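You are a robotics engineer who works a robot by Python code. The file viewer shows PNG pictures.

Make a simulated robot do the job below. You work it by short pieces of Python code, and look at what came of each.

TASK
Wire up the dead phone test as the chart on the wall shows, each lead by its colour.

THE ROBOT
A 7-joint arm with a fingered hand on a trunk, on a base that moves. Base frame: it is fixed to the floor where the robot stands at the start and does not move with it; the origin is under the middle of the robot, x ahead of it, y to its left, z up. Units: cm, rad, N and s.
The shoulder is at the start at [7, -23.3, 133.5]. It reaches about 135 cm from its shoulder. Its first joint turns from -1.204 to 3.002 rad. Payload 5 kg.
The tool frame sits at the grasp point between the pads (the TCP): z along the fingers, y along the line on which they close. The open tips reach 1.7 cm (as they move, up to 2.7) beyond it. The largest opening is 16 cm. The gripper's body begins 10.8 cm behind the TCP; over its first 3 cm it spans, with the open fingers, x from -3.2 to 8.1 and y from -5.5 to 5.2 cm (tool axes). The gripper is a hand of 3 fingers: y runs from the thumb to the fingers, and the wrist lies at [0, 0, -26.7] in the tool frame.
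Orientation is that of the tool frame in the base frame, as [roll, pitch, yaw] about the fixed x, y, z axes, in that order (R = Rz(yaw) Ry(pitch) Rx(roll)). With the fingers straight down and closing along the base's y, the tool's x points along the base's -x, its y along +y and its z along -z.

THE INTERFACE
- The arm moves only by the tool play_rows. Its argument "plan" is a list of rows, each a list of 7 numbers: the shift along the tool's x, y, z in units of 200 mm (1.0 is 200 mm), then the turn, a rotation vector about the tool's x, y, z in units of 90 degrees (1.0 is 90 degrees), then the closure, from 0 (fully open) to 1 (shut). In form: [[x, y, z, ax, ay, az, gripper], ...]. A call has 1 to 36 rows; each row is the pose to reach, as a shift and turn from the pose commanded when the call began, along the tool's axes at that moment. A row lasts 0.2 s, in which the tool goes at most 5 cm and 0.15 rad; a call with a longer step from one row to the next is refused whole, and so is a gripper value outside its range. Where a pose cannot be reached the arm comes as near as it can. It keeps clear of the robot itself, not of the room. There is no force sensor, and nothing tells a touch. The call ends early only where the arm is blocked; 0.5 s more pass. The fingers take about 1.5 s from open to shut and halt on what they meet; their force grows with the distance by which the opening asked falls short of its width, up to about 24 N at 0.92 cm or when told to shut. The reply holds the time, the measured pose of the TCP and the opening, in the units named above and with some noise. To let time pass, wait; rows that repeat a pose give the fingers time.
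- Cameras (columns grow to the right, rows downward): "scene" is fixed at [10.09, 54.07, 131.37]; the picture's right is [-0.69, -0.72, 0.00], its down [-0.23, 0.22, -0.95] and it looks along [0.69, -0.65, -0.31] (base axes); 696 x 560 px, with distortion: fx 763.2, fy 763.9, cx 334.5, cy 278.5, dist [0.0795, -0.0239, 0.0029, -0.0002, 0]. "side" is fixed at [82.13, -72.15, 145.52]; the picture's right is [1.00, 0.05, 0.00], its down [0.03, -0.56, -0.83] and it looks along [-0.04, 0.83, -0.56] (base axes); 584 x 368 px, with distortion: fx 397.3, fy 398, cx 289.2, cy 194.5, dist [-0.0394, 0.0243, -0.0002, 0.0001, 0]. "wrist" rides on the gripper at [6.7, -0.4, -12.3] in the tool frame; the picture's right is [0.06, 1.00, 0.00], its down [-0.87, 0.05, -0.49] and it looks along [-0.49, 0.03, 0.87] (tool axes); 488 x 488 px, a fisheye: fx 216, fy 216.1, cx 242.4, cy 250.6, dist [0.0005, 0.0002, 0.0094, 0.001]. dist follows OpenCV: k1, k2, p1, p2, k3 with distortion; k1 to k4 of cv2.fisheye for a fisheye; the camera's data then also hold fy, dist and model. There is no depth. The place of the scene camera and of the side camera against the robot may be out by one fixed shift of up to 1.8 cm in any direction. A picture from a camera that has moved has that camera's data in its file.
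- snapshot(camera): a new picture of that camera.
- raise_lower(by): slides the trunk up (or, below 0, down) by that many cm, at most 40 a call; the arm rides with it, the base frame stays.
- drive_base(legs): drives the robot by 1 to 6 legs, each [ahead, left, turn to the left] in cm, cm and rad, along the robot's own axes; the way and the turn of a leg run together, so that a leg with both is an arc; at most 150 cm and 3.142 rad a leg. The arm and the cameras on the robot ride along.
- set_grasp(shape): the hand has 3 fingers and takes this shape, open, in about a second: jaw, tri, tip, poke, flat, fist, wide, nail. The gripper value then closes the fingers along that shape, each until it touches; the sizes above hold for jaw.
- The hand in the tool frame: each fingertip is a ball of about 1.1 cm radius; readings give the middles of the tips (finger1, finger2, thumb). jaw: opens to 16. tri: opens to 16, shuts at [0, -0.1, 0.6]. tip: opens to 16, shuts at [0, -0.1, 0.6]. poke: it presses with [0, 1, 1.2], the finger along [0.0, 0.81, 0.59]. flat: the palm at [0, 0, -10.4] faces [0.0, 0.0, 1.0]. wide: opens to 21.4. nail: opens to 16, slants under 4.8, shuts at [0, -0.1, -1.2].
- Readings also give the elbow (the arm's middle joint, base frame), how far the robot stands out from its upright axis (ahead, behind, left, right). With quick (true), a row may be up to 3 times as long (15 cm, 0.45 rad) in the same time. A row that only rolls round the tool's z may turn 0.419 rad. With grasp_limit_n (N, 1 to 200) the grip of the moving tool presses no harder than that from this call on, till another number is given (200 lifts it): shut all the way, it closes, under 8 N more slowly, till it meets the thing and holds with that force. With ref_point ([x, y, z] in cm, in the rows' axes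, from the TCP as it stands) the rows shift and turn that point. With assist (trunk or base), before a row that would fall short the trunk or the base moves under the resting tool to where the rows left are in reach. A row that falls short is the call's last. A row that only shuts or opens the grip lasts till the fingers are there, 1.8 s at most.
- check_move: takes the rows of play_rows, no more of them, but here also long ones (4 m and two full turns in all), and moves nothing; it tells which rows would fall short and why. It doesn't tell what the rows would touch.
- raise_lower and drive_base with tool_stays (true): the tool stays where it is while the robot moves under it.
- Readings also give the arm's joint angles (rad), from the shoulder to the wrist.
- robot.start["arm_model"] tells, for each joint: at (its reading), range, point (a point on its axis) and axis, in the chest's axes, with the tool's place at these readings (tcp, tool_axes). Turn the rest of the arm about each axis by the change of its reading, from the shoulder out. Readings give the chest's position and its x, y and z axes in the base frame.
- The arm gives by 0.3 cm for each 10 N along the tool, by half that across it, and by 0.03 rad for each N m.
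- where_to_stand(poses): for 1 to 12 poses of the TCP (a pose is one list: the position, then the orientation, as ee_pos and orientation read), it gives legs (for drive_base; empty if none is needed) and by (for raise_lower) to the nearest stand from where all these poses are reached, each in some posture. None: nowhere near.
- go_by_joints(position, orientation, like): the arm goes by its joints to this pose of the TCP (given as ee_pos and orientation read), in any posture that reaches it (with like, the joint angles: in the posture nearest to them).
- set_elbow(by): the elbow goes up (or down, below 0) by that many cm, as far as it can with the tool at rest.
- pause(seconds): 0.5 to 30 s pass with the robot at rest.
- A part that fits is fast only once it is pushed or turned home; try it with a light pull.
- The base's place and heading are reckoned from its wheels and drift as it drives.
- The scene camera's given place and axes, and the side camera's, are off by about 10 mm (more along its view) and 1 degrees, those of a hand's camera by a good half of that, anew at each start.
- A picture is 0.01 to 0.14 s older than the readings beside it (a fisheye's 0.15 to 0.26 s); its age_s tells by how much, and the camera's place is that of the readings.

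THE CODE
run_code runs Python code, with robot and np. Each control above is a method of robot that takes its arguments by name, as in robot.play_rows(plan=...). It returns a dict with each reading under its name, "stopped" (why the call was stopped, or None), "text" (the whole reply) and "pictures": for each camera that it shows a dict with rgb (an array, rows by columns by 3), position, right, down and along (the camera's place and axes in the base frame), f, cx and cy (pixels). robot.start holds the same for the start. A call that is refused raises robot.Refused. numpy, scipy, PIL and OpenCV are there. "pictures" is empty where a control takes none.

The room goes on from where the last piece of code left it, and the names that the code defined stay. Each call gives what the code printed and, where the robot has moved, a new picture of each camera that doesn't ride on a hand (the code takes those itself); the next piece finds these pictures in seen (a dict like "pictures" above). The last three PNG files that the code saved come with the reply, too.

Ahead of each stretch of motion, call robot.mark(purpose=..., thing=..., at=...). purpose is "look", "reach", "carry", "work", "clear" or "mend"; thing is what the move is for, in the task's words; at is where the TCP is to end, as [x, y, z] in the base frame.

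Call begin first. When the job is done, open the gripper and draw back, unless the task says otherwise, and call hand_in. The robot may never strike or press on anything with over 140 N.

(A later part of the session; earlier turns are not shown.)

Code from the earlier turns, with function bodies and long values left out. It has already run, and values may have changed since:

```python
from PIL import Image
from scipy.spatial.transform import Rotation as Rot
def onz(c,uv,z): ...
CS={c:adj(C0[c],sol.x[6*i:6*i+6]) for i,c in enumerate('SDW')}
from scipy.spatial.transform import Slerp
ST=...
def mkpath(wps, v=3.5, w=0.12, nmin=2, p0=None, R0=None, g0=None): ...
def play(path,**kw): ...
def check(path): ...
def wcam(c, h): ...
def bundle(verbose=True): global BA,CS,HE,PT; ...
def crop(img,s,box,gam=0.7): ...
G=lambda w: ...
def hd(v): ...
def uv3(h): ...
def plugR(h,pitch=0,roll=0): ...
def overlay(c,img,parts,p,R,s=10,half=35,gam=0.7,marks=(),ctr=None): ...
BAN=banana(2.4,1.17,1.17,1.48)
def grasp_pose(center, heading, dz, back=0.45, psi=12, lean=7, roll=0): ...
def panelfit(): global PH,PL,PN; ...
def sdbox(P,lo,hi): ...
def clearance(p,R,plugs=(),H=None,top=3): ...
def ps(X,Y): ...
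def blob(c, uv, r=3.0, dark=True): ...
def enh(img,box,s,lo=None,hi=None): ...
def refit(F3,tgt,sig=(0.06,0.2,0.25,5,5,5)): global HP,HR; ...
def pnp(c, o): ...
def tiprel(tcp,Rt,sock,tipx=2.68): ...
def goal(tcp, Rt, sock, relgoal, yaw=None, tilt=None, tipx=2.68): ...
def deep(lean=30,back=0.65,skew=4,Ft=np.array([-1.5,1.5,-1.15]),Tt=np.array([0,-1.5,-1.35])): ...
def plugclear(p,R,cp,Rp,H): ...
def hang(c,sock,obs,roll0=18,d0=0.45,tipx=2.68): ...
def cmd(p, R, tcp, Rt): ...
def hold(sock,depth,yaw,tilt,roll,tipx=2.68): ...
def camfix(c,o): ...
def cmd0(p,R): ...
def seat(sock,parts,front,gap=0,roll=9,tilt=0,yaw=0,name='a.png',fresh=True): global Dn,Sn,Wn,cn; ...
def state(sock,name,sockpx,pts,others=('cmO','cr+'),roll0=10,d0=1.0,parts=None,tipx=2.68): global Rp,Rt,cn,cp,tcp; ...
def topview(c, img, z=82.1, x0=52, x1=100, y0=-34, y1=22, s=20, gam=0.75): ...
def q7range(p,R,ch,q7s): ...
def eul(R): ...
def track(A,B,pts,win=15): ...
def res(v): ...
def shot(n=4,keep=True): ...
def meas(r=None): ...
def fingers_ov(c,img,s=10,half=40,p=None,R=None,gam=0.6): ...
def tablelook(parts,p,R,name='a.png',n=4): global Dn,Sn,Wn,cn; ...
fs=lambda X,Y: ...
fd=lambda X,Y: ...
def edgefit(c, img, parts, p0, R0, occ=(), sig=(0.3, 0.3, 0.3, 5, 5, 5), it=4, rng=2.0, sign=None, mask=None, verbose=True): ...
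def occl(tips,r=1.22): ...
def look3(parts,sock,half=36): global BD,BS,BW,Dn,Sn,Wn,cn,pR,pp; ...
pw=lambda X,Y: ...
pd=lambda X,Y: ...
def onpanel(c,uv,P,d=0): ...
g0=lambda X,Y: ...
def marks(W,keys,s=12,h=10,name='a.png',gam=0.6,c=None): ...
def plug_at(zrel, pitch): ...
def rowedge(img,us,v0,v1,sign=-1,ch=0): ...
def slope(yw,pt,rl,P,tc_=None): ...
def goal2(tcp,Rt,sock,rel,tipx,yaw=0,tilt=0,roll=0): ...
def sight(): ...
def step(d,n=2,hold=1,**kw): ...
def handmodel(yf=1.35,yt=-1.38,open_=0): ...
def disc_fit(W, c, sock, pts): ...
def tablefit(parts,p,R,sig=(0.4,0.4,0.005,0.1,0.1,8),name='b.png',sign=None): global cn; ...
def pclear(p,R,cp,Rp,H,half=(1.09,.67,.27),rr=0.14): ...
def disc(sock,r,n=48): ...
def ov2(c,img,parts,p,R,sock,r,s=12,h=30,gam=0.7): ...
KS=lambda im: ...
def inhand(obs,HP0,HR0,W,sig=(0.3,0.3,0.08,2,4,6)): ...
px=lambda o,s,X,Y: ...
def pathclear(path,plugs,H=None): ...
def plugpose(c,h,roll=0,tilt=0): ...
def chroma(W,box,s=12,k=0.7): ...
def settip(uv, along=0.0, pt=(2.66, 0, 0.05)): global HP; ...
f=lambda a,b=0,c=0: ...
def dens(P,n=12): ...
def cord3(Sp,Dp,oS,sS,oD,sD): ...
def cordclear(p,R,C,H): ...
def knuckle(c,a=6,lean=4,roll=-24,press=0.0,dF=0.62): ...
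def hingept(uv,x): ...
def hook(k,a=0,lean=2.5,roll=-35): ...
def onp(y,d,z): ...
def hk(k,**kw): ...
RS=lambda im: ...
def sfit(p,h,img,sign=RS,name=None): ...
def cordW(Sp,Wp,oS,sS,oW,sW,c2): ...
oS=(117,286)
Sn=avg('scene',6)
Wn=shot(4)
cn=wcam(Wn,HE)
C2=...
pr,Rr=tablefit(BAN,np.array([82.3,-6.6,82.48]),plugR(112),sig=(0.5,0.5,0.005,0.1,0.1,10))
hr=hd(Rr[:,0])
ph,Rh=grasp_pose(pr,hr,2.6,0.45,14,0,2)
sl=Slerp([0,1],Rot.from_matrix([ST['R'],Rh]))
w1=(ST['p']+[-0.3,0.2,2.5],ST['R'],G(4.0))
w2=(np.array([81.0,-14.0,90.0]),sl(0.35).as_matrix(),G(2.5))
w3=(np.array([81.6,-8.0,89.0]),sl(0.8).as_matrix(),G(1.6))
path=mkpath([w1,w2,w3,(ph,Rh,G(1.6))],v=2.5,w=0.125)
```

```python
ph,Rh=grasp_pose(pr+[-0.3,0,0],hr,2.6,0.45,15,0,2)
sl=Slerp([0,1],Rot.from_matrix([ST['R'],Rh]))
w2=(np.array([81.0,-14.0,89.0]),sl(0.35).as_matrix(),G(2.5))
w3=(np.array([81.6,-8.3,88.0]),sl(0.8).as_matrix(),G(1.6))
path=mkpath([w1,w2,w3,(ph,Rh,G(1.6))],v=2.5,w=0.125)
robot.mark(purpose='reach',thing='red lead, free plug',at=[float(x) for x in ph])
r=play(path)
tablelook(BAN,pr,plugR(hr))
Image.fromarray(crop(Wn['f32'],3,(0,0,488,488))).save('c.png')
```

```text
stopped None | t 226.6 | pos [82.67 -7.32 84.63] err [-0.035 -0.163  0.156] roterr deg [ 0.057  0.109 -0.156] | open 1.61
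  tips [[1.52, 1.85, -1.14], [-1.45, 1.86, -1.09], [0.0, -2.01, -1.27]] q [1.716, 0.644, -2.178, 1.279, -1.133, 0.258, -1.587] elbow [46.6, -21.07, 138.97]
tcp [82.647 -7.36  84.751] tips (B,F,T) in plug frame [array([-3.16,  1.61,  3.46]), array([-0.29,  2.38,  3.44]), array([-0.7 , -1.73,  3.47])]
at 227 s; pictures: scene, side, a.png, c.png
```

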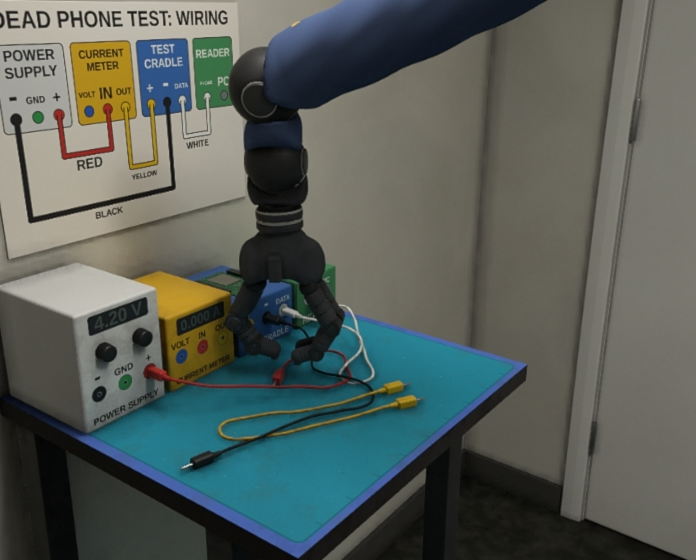

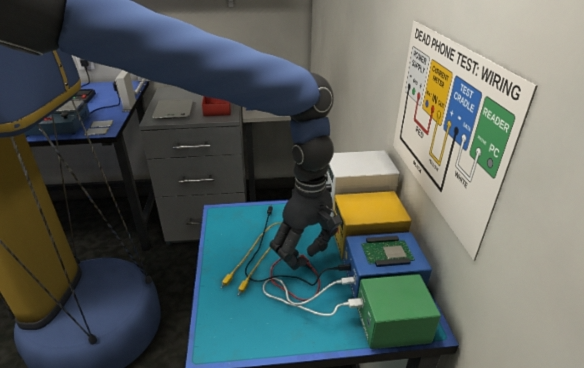

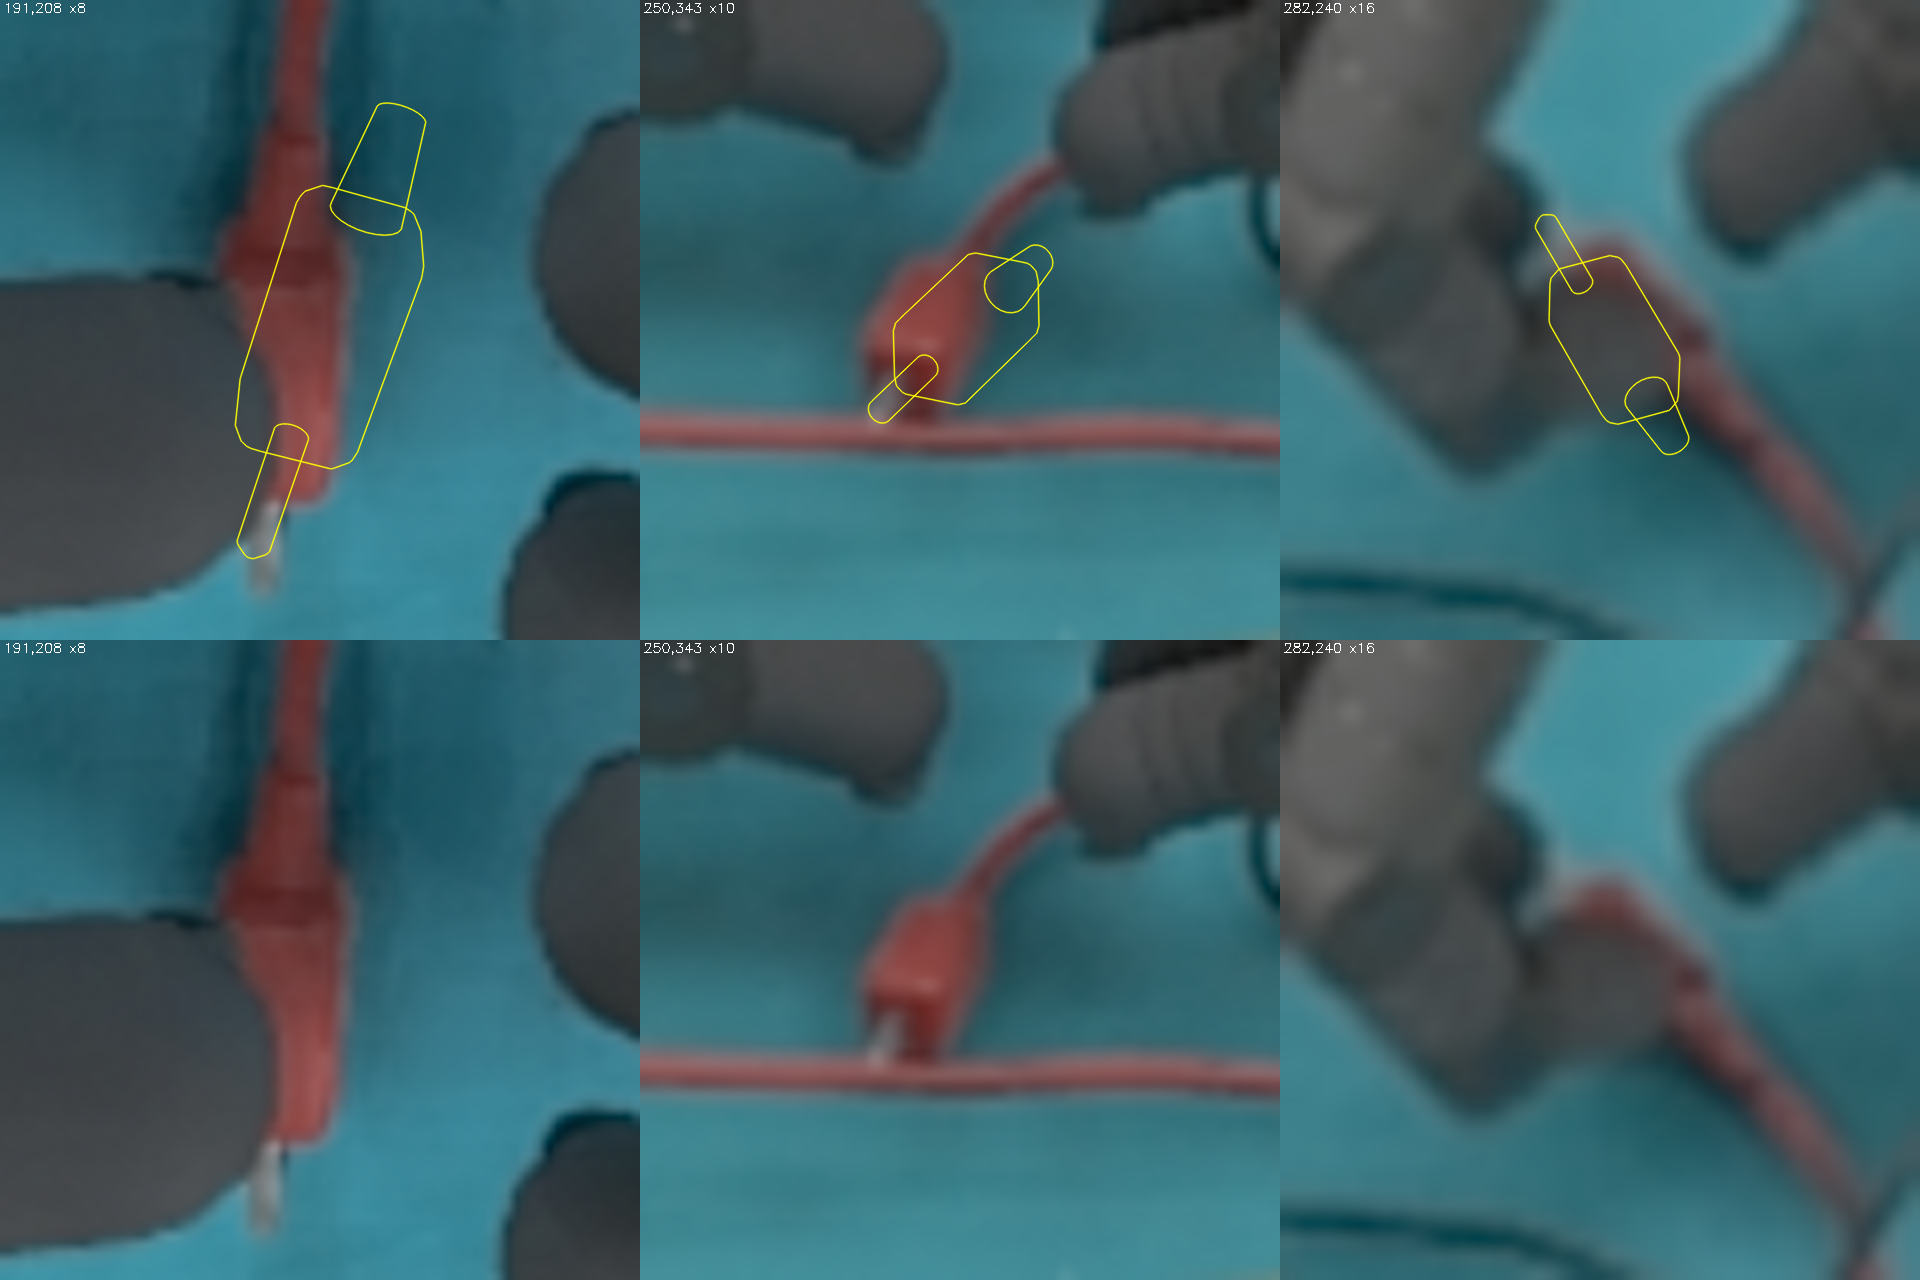

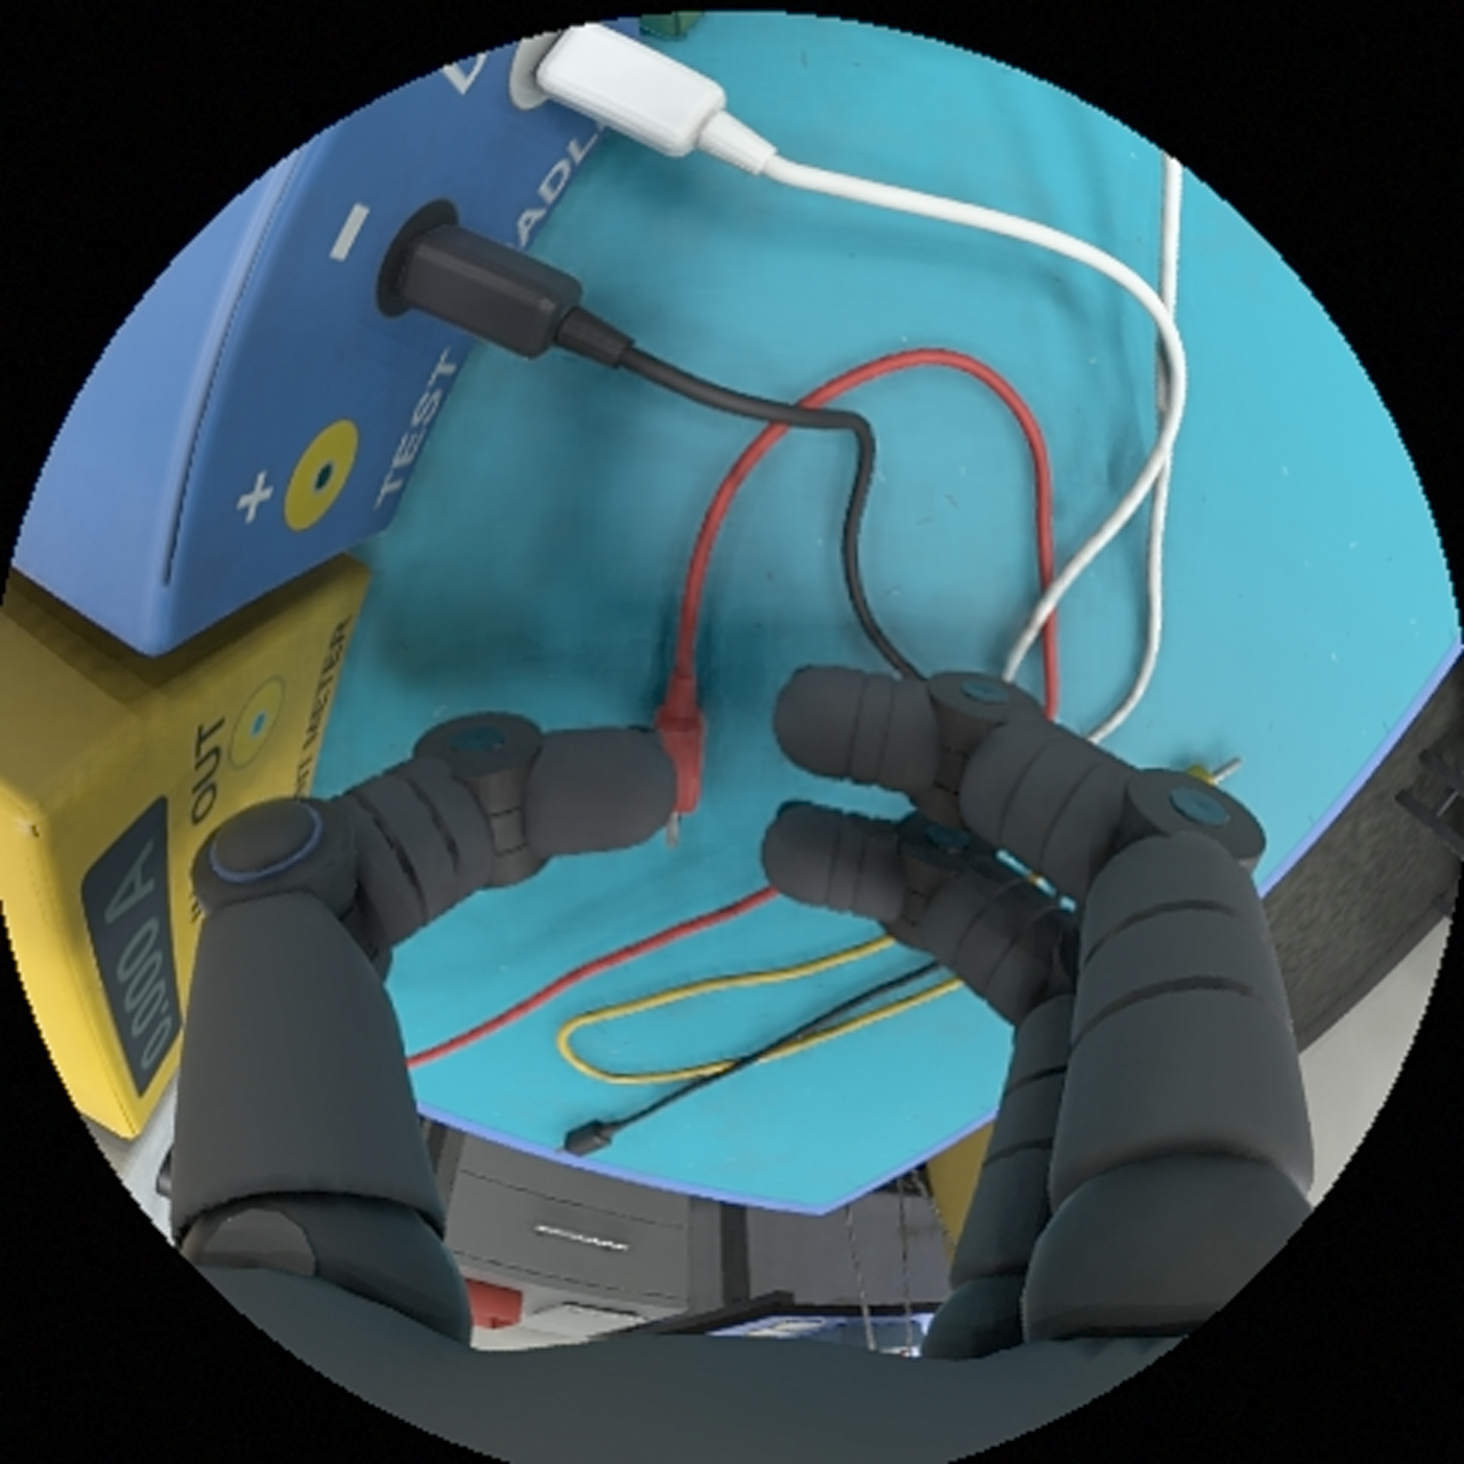

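```python
pr,Rr=tablefit(BAN,np.array([82.6,-5.55,82.48]),plugR(126),sig=(0.4,0.4,0.005,0.1,0.1,8)); hr=hd(Rr[:,0])
Image.fromarray(np.hstack([overlay(CS['S'],Sn['f32'],BAN,pr,plugR(hr),12,30,0.7),overlay(cn,Wn['f32'],BAN,pr,plugR(hr),12,30,0.7)])).save('a.png')
for psi in (15,11,5):
    p,R=grasp_pose(pr,hr,-0.13,0.42,psi,0,2.5); H=handmodel(open_=0.4)
    print(psi,cordclear(p,R,C2,{k:H[k] for k in('Fdist','Bdist')}),cordclear(p,R,C2,H),[x for x in clearance(p,R,plugs=('ps+','cr-','crD'),H=H,top=12) if x[2]!='table'][:2])
pk2,hk2=sfit(np.array([73.35,13.0,82.48]),84,Sn['f32'],sign=KS)
for c,h in [((78.7,13),90),((79.5,13),90),((79.5,14),100),((80,13),110),((80,12),120),((80.5,12),130),((79.3,12),105)]:
    c=np.array([*c,82.48]); p,R=grasp_pose(c,h,-0.13,0.42,11,0,2.5); H=handmodel(open_=0.55)
    print(c,h,plugclear(p,R,pk2,plugR(hk2),H),cordclear(p,R,C2,H),[x for x in clearance(p,R,plugs=('ps+',),H=H,top=12) if x[2]!='table'][:2])
```

```text
edge fit change [ 0.    0.09  0.   -0.   -0.01 -0.48] n 96 rms px 0.64 mean -0.32
edge fit change [-0.   -0.    0.   -0.   -0.01 -0.07] n 96 rms px 0.52 mean -0.28
plug [82.528 -5.6   82.481] heading 125.5 offset [-0.057 -0.203  0.277]
15 [(0.97, 'Fdist'), (3.89, 'Bdist')] [(0.76, 'Fmid'), (0.97, 'Fdist')] [(0.95, 'Tprox', 'cm'), (1.7, 'Tmid', 'cm')]
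11 [(0.81, 'Fdist'), (3.62, 'Bdist')] [(0.51, 'Fmid'), (0.81, 'Fdist')] [(0.72, 'Tprox', 'cm'), (1.45, 'Tmid', 'cm')]
5 [(0.54, 'Fdist'), (3.17, 'Bdist')] [(0.17, 'Fmid'), (0.54, 'Fdist')] [(0.44, 'Tprox', 'cm'), (1.12, 'Tmid', 'cm')]
plug [73.22 13.13 82.48] heading 85.2 from panel 15.2
[78.7  13.   82.48] 90 [(-0.22, 'Fmid', 'body'), (-0.17, 'Fdist', 'body')] [(2.05, 'Tprox'), (2.37, 'Tmid')] [(1.47, 'Tprox', 'ps'), (1.63, 'Tmid', 'ps')]
[79.5  13.   82.48] 90 [(0.31, 'Fmid', 'body'), (0.48, 'Fdist', 'body')] [(1.92, 'Tprox'), (2.34, 'Tmid')] [(0.68, 'Tprox', 'ps'), (0.84, 'Tmid', 'ps')]
[79.5  14.   82.48] 100 [(0.32, 'Fmid', 'body'), (0.6, 'Fdist', 'body')] [(3.98, 'Tprox'), (4.38, 'Tmid')] [(0.25, 'Tprox', 'ps'), (0.45, 'Tprox', 'knL')]
[80.   13.   82.48] 110 [(1.16, 'Fmid', 'body'), (1.52, 'Fmid', 'cord')] [(3.95, 'Bdist'), (4.09, 'Tprox')] [(-0.12, 'Tprox', 'ps'), (0.24, 'Tprox', 'knL')]
[80.   12.   82.48] 120 [(1.98, 'Fmid', 'cord'), (2.4, 'Fdist', 'cord')] [(3.08, 'Bmid'), (3.1, 'Bdist')] [(0.27, 'Tprox', 'ps'), (0.62, 'Tprox', 'knL')]
[80.5  12.   82.48] 130 [(2.99, 'Fmid', 'cord'), (3.41, 'Fdist', 'cord')] [(1.9, 'Bmid'), (2.23, 'Bdist')] [(0.25, 'Tprox', 'ps'), (0.28, 'palm', 'ps')]
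[79.3  12.   82.48] 105 [(0.84, 'Fmid', 'cord'), (0.93, 'Fmid', 'body')] [(2.52, 'Tprox'), (2.95, 'Tmid')] [(0.71, 'Tprox', 'ps'), (1.18, 'Tmid', 'ps')]
at 227 s; pictures: b.png, a.png
```

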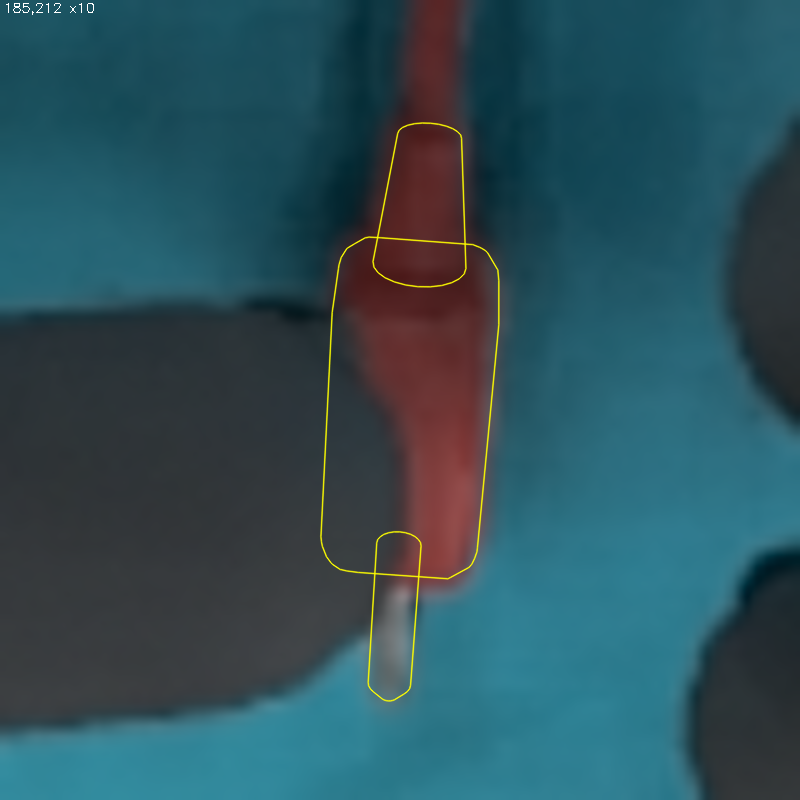

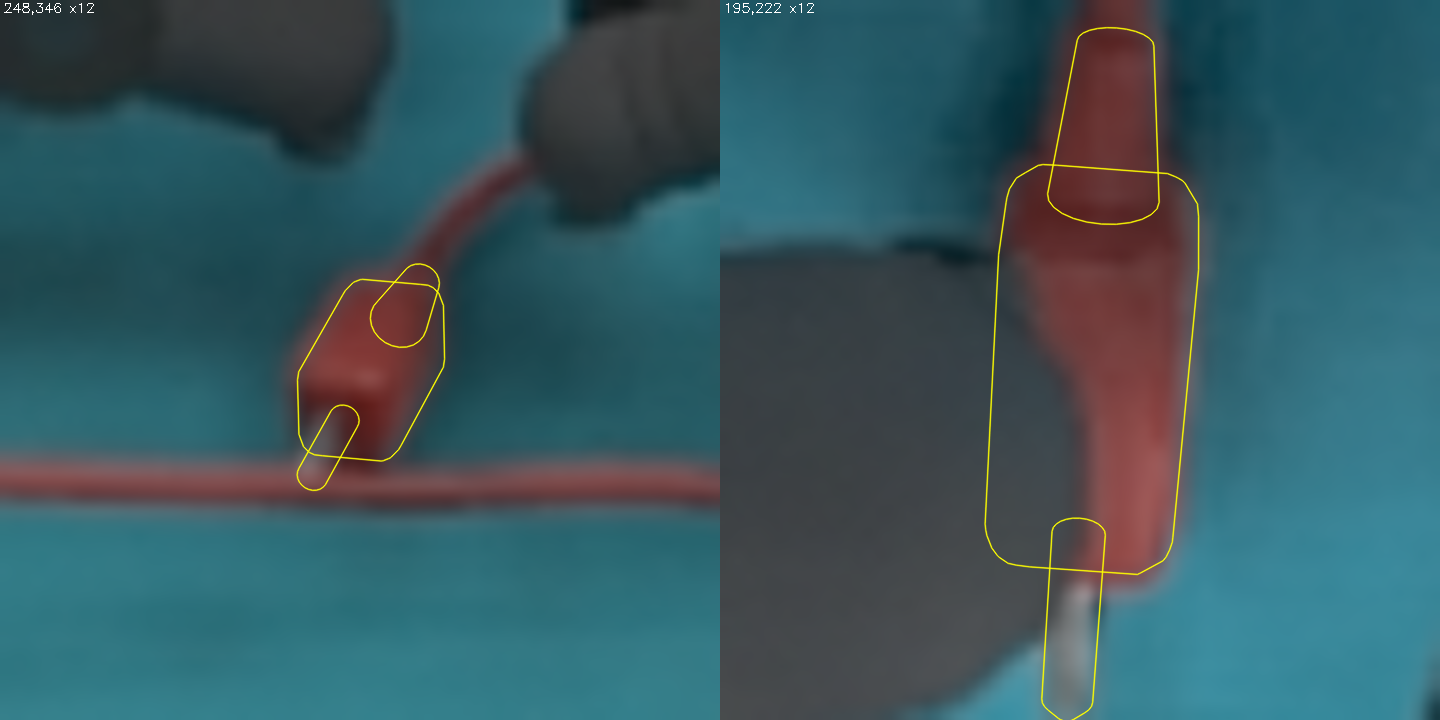

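```python
off=Wn['tcp']-ST['p']; off[2]=0
pg,Rg=grasp_pose(pr-off,hr,-0.15,0.42,11,0,2.5)
robot.mark(purpose='reach',thing='red lead, free plug',at=[float(x) for x in pg])
pm=pg+[0,0,1.4]
r=play(mkpath([(pm,Rg,G(1.3)),(pg,Rg,G(1.2))],v=0.8))
tablelook(BAN,pr,plugR(hr))
```

```text
stopped None | t 228.1 | pos [83.36 -6.4  81.93] err [ 0.03  -0.113  0.205] roterr deg [ 0.043 -0.224  0.07 ] | open 1.17
  tips [[1.55, 1.64, -1.09], [-1.51, 1.76, -1.08], [-0.06, -1.77, -1.29]] q [1.665, 0.62, -2.147, 1.237, -1.136, 0.23, -1.742] elbow [47.91, -19.9, 136.46]
tcp [83.365 -6.378 81.998] tips (B,F,T) in plug frame [array([-2.95,  1.04,  0.66]), array([0.03, 1.74, 0.68]), array([-0.72, -2.01,  0.74])]
at 228 s; pictures: scene, side, a.png
```

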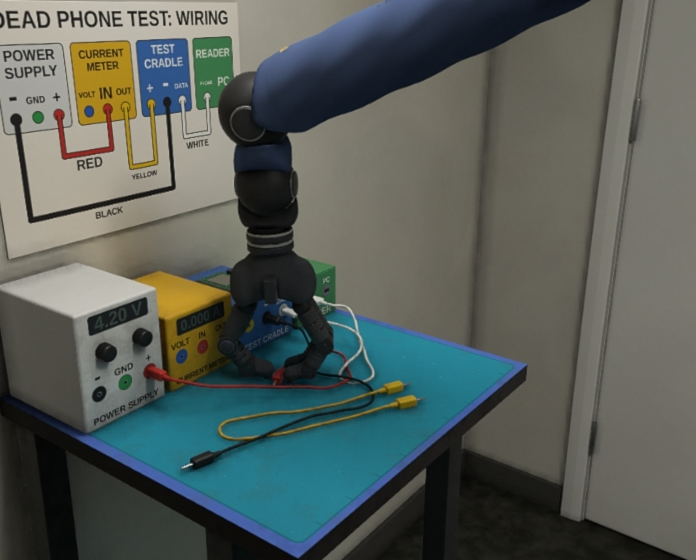

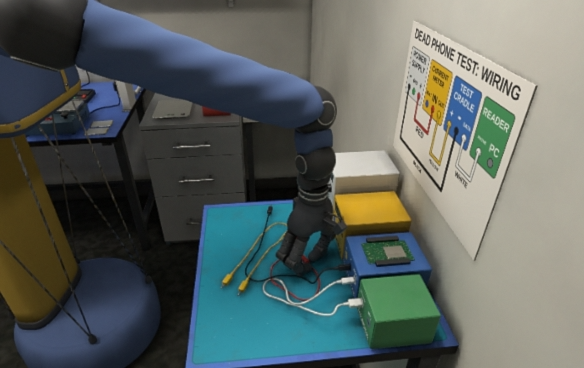

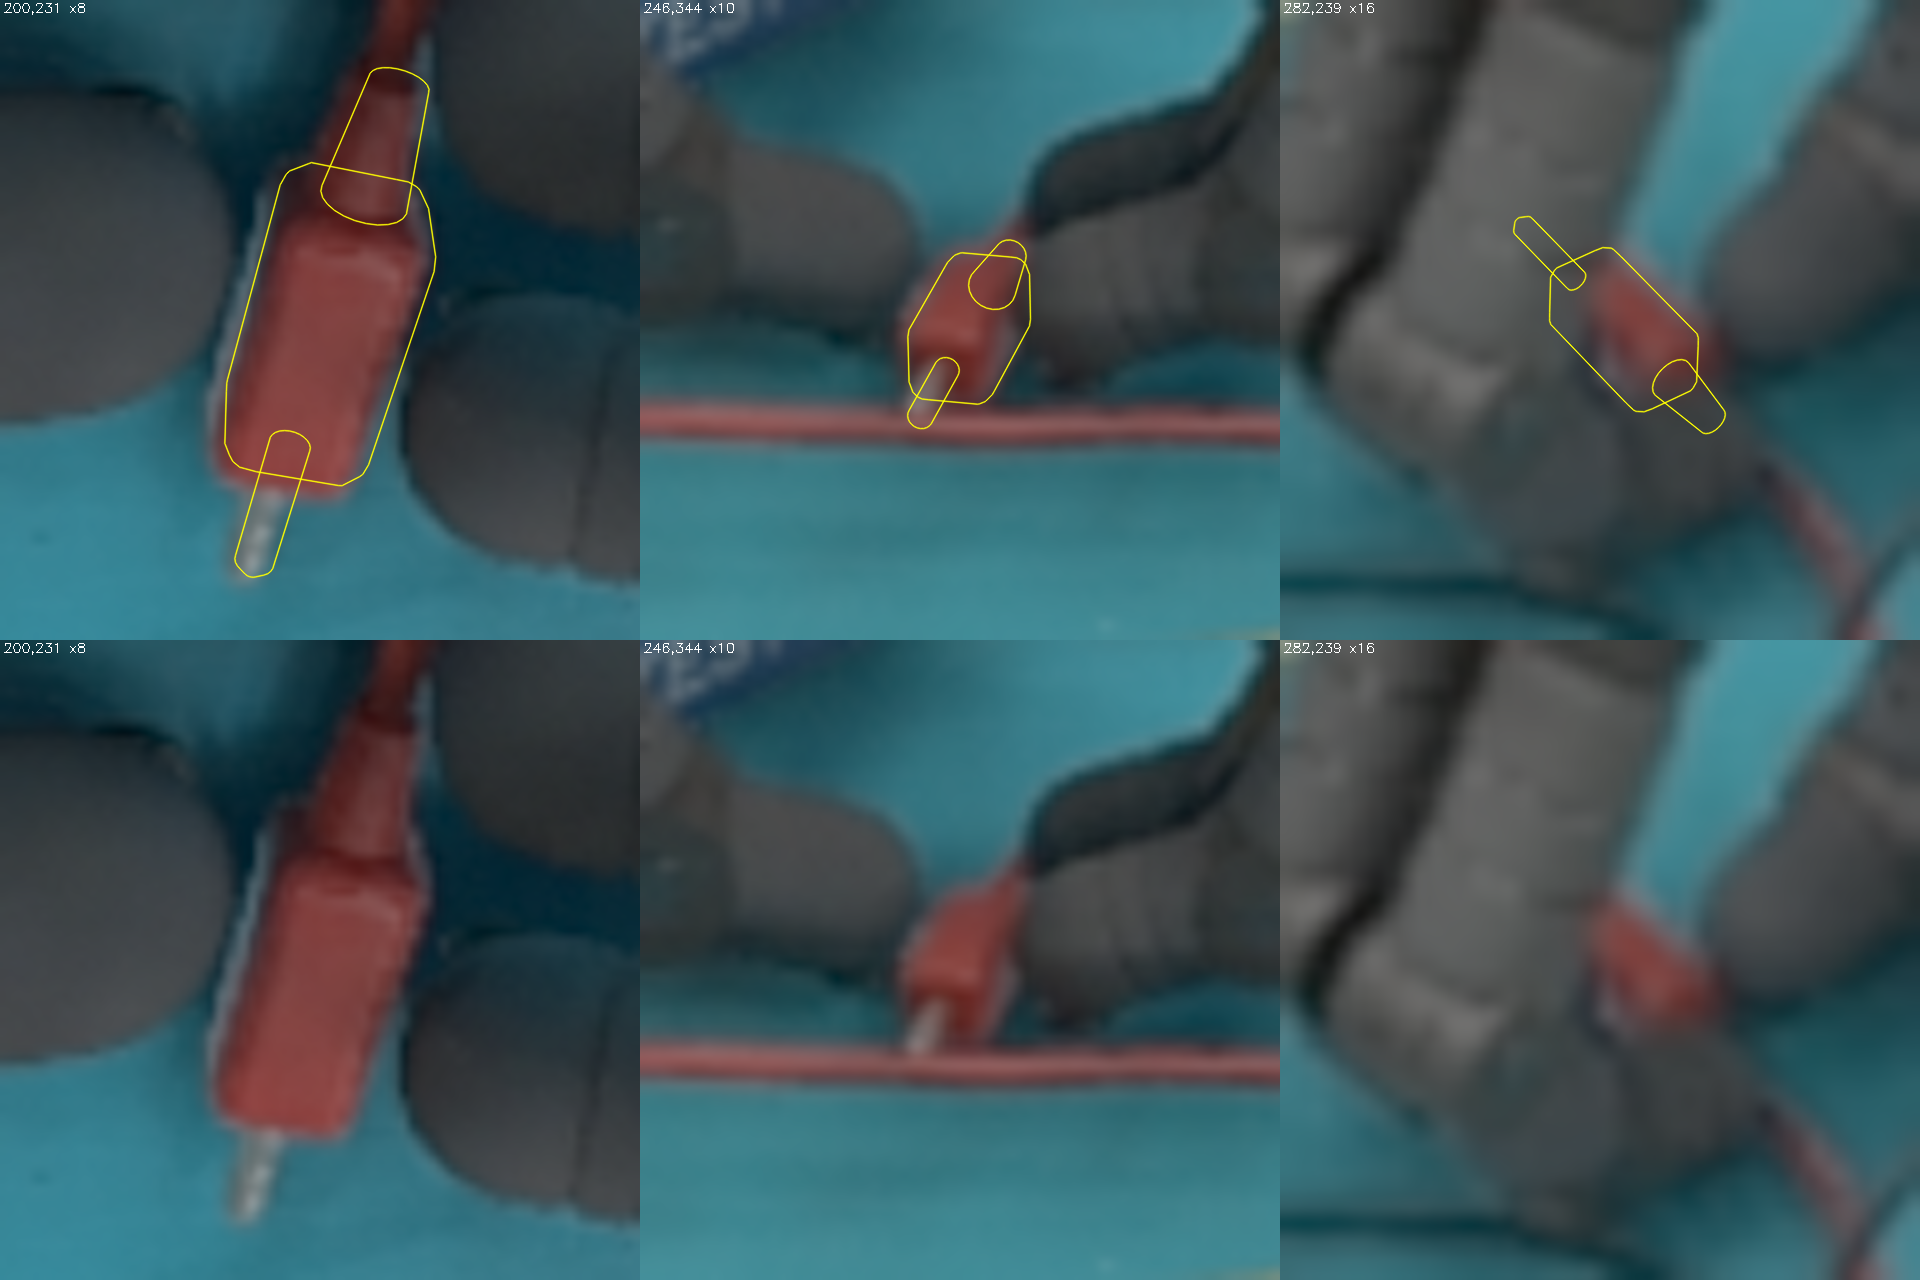

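```python
p0=ST['p']+[0,0,-0.06]; R0=ST['R']
robot.mark(purpose='carry',thing='red lead, free plug',at=[float(x) for x in p0+[0,0,2.2]])
rows=[(p0,R0,G(w)) for w in (0.85,0.5,0.2,0.05)]+[(p0+[-0.05*i,0,dz],R0,G(0.05)) for i,dz in enumerate((0.3,0.9,1.6,2.2))]
r=play(rows,grasp_limit_n=16)
HP=np.array([-1.3,-0.04,-0.42]); HR=np.diag([-1,1,-1])@plugR(-8,0,-2.5)
Wn=shot(4); pc=Wn['tcp']+Wn['Rt']@HP; Rc=Wn['Rt']@HR
tablelook(BAN,pc,Rc)
```

```text
stopped None | t 231.1 | pos [83.16 -6.31 84.03] err [-0.02  -0.023  0.165] roterr deg [ 0.043 -0.224  0.07 ] | open 0.6
  tips [[1.56, 1.23, -1.23], [-1.48, 1.33, -1.35], [-0.01, -1.43, -1.42]] q [1.691, 0.632, -2.14, 1.262, -1.159, 0.232, -1.735] elbow [47.55, -20.42, 137.44]
tcp [83.117 -6.332 84.132] tips (B,F,T) in plug frame [array([-3.01,  0.82,  0.85]), array([-0.02,  1.34,  0.99]), array([-1.09, -1.6 ,  0.93])]
at 233 s; pictures: scene, side, a.png
```

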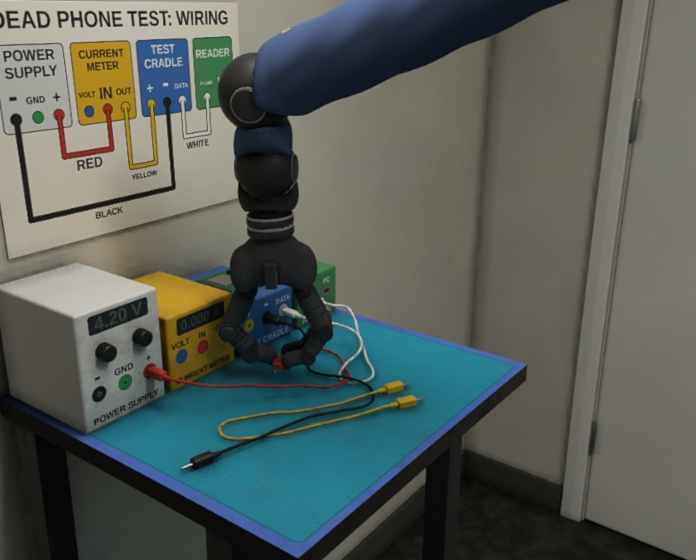

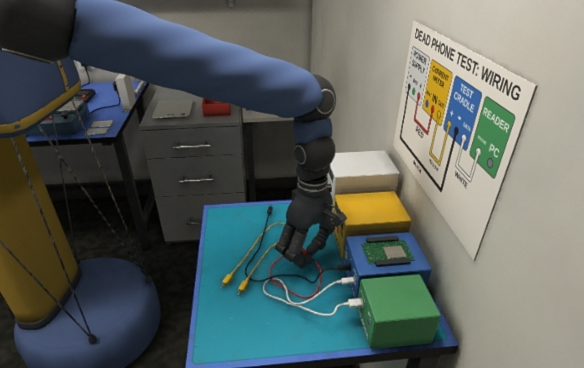

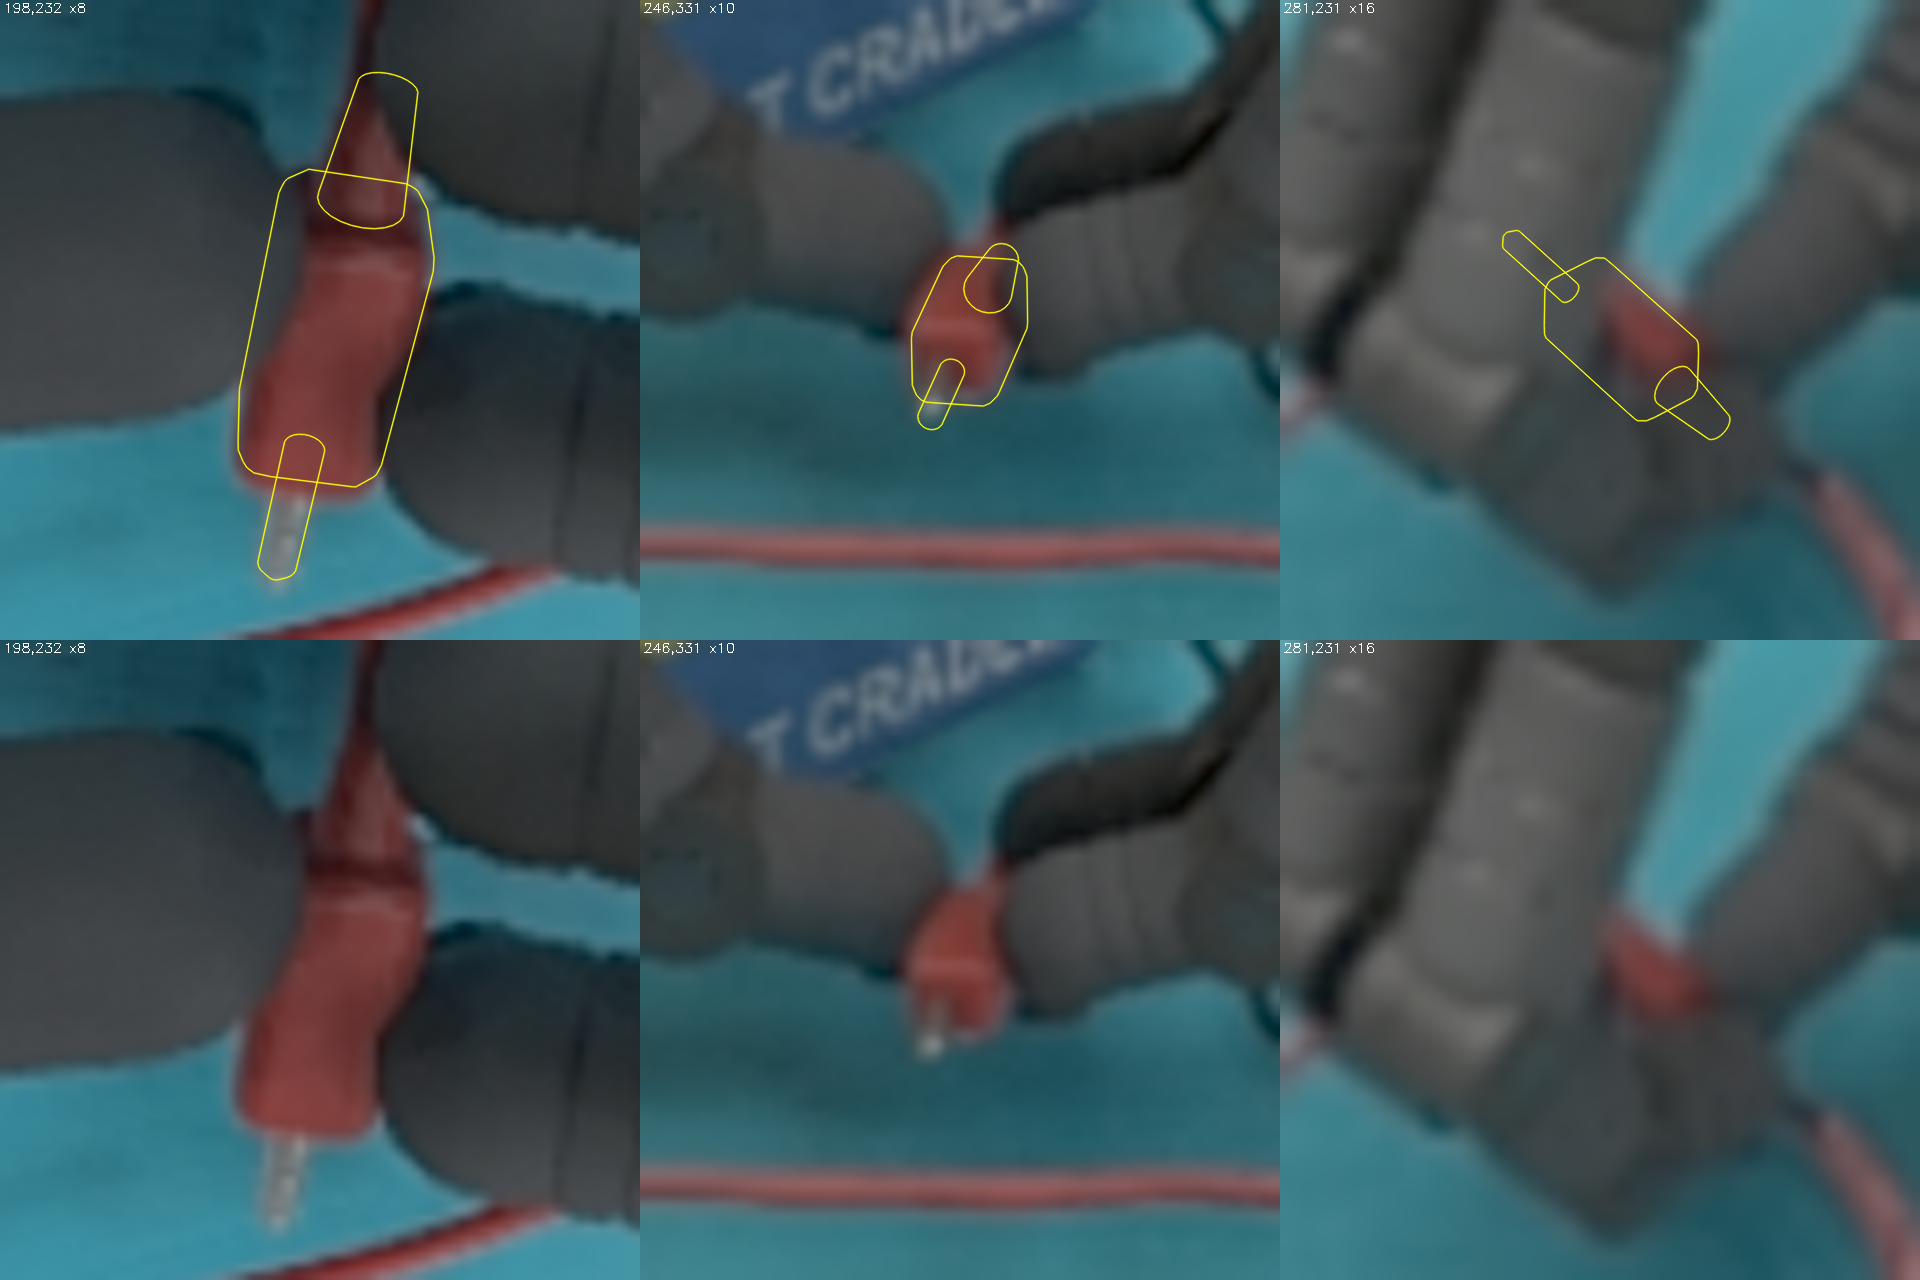

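```python
Yc=np.array([onz(CS['S'],px(oS,6,*q),82.15) for q in [(1100,755),(930,765),(800,788),(680,806),(625,838),(612,868),(640,905),(700,920),(800,913),(900,900)]]); print(Yc.round(1))
H=handmodel(open_=0.55); res=[]
for x in np.arange(78,81.1,0.5):
  for y in np.arange(10,14.1,0.5):
    for h in range(95,136,5):
        c=np.array([x,y,82.48]); p,R=grasp_pose(c,h,-0.13,0.42,10,0,2.5)
        a=[x_ for x_ in clearance(p,R,plugs=('ps+',),H=H,top=12) if x_[2]!='table'][0][0]
        if a<0.7: continue
        b=plugclear(p,R,pk2,plugR(hk2),H)[0][0]; d=cordclear(p,R,C2[:4],H)[0][0]; e=cordclear(p,R,Yc,{k:H[k] for k in('Bdist','Fdist','Tdist')})[0][0]
        res.append((round(min(a,b*0.7,d,e+0.6),2),x,y,h,a,b,d,e))
for r_ in sorted(res,reverse=True)[:12]: print(r_)
```

```text
[[74.  -1.9 82.2]
 [76.1  0.9 82.2]
 [77.2  3.3 82.2]
 [78.4  5.5 82.2]
 [78.1  7.  82.2]
 [77.4  7.9 82.2]
 [75.9  8.3 82.2]
 [74.7  7.8 82.2]
 [73.5  6.2 82.2]
 [72.5  4.6 82.2]]
(1.03, np.float64(79.5), np.float64(13.0), 130, 1.03, 1.91, 3.24, 0.53)
(0.98, np.float64(79.0), np.float64(13.5), 130, 1.09, 1.4, 3.9, 0.5)
(0.96, np.float64(79.5), np.float64(12.5), 130, 1.1, 1.95, 3.04, 0.36)
(0.94, np.float64(79.0), np.float64(13.0), 130, 1.34, 1.44, 3.67, 0.34)
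(0.93, np.float64(79.0), np.float64(12.5), 135, 1.04, 1.77, 3.1, 0.33)
(0.91, np.float64(79.5), np.float64(12.0), 130, 1.18, 1.99, 2.81, 0.31)
(0.89, np.float64(79.5), np.float64(12.0), 135, 0.89, 2.3, 2.43, 0.31)
(0.89, np.float64(79.0), np.float64(14.0), 130, 0.89, 1.28, 4.11, 0.72)
(0.88, np.float64(78.5), np.float64(13.0), 135, 1.13, 1.26, 3.74, 0.31)
(0.87, np.float64(79.0), np.float64(12.0), 135, 1.34, 1.82, 2.87, 0.27)
(0.85, np.float64(78.5), np.float64(13.5), 135, 0.94, 1.22, 3.95, 0.46)
(0.84, np.float64(79.5), np.float64(12.5), 125, 0.84, 1.68, 3.42, 0.27)
at 233 s; pictures: none, as the robot has not moved
```

```python
pc=Wn['tcp']+Wn['Rt']@HP; print(pc, hd((Wn['Rt']@HR)[:,0]))
off=Wn['tcp']-ST['p']; print(off)
g=ST['g']; PK=np.array([79.3,12.4,82.48]); hP=115
def pp(c,h,roll=0): 
    p,R=plugpose(c,h,roll); return p-off,R,g
wps=[pp([81.3,-3,86.5],122),pp([79.0,5,86.3],108),pp([78.6,11,84.8],112),pp(PK+[-0.15,-0.1,1.0],hP)]
path=mkpath(wps,v=2.2,w=0.115); print(len(path))
H=handmodel(open_=0.05)
for p,R,_ in path: print((p+off).round(1),[x for x in clearance(p+off,R,plugs=('ps+','cr-'),H=H,top=14) if x[2]!='table'][:1],plugclear(p+off,R,pk2,plugR(hk2),H)[:1],cordclear(p+off,R,C2,H)[:1])
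check(path)
```

```text
[82.212 -5.4   84.558] 128.62147304708807
[-0.063 -0.045  0.267]
11
[82.9 -5.9 84.7] [(1.06, 'Tprox', 'cm')] [(15.76, 'Fdist', 'cord')] [(2.29, 'Fdist')]
[82.3 -4.5 86. ] [(1.24, 'Tprox', 'cm')] [(14.51, 'Fdist', 'cord')] [(2.73, 'Fdist')]
[81.6 -2.8 86.1] [(1.5, 'Tprox', 'cm')] [(12.7, 'Fdist', 'cord')] [(2.48, 'Fdist')]
[80.8 -0.8 86. ] [(1.85, 'Tprox', 'cm')] [(10.69, 'Fdist', 'cord')] [(2.16, 'Tdist')]
[80.1  1.2 86. ] [(2.14, 'Tprox', 'cm')] [(8.71, 'Fdist', 'cord')] [(1.36, 'Tmid')]
[79.6  3.2 85.9] [(2.23, 'Tprox', 'cm')] [(6.76, 'Fmid', 'cord')] [(0.56, 'Tmid')]
[79.4  5.3 85.7] [(0.9, 'Tmid', 'relief ps+')] [(5.23, 'Fmid', 'cord')] [(0.03, 'Tdist')]
[79.3  7.4 85.3] [(0.1, 'Tmid', 'relief ps+')] [(3.94, 'Fmid', 'cord')] [(0.31, 'Tmid')]
[79.2  9.4 84.6] [(0.9, 'Tprox', 'knR')] [(3.07, 'Fmid', 'cord')] [(1.84, 'Tmid')]
[79.5 10.8 83.6] [(1.1, 'Tprox', 'knL')] [(2.18, 'Fmid', 'body')] [(3.07, 'Tmid')]
[79.8 11.2 83.1] [(0.86, 'Tprox', 'knL')] [(1.81, 'Fmid', 'body')] [(3.29, 'Bdist')]
every row is in reach
fingertips at the last pose, as now bent (base frame): [[79.9, 9.0, 84.3], [78.1, 11.4, 84.3], [81.3, 11.7, 84.3]]
at 235 s; pictures: scene, side
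```

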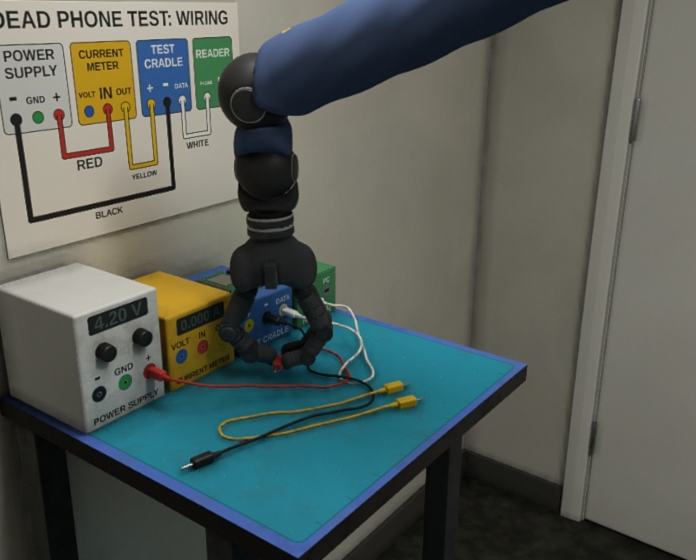

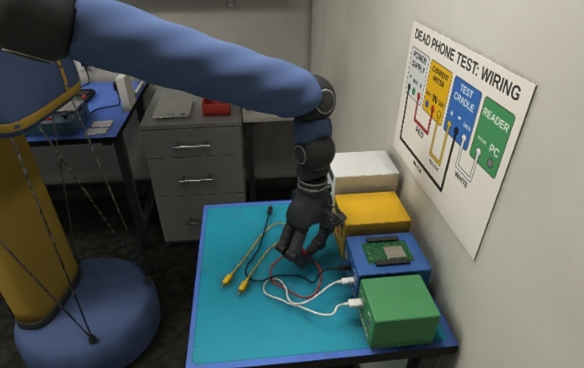

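```python
wps=[pp([80.8,-3,86.5],124),pp([77.2,5,86.6],114),pp([77.6,11,85.0],113),pp(PK+[-0.15,-0.1,1.0],hP)]
path=mkpath(wps,v=1.8,w=0.115); print(len(path))
cl=[(min([x for x in clearance(p+off,R,plugs=('ps+','cr-'),H=H,top=14) if x[2]!='table'])[0],plugclear(p+off,R,pk2,plugR(hk2),H)[0][0],cordclear(p+off,R,C2,H)[0][0]) for p,R,_ in path]; print(cl)
assert min(min(c) for c in cl)>0.7
robot.mark(purpose='carry',thing='red lead, free plug, laid out of the way of the yellow lead',at=[float(x) for x in path[-1][0]])
r=play(path)
Wn=shot(2); pc=Wn['tcp']+Wn['Rt']@HP; Rc=Wn['Rt']@HR; print(pc)
tablelook(BAN,pc,Rc)
Image.fromarray(crop(Sn['f32'],6,(117,286,407,486))).save('b.png')
Image.fromarray(crop(Wn['f32'],3,(0,0,488,488))).save('c.png')
```

```text
14
[(1.14, 15.83, 2.21), (1.53, 14.83, 2.56), (1.96, 13.52, 2.69), (2.52, 11.95, 2.48), (3.16, 10.29, 1.93), (3.71, 8.66, 1.52), (3.66, 7.16, 1.34), (2.82, 5.95, 1.18), (2.04, 4.97, 0.86), (1.49, 3.98, 1.5), (1.86, 3.17, 2.45), (2.08, 2.56, 3.16), (1.22, 1.91, 3.38), (0.86, 1.81, 3.29)]
stopped None | t 238.7 | pos [79.59 11.2  83.09] err [-0.281 -0.025  0.303] roterr deg [-0.08  -0.094  0.113] | open 0.59
  tips [[1.56, 1.07, -1.3], [-1.48, 1.33, -1.35], [-0.01, -1.43, -1.42]] q [1.641, 0.508, -2.023, 1.403, -1.204, 0.138, -1.25] elbow [50.97, -14.51, 135.66]
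[79.064 12.328 83.467]
tcp [79.734 11.209 83.04 ] tips (B,F,T) in plug frame [array([-2.99,  0.66,  0.9 ]), array([-0.02,  1.34,  0.98]), array([-1.09, -1.6 ,  0.92])]
at 240 s; pictures: scene, side, a.png, b.png, c.png
```

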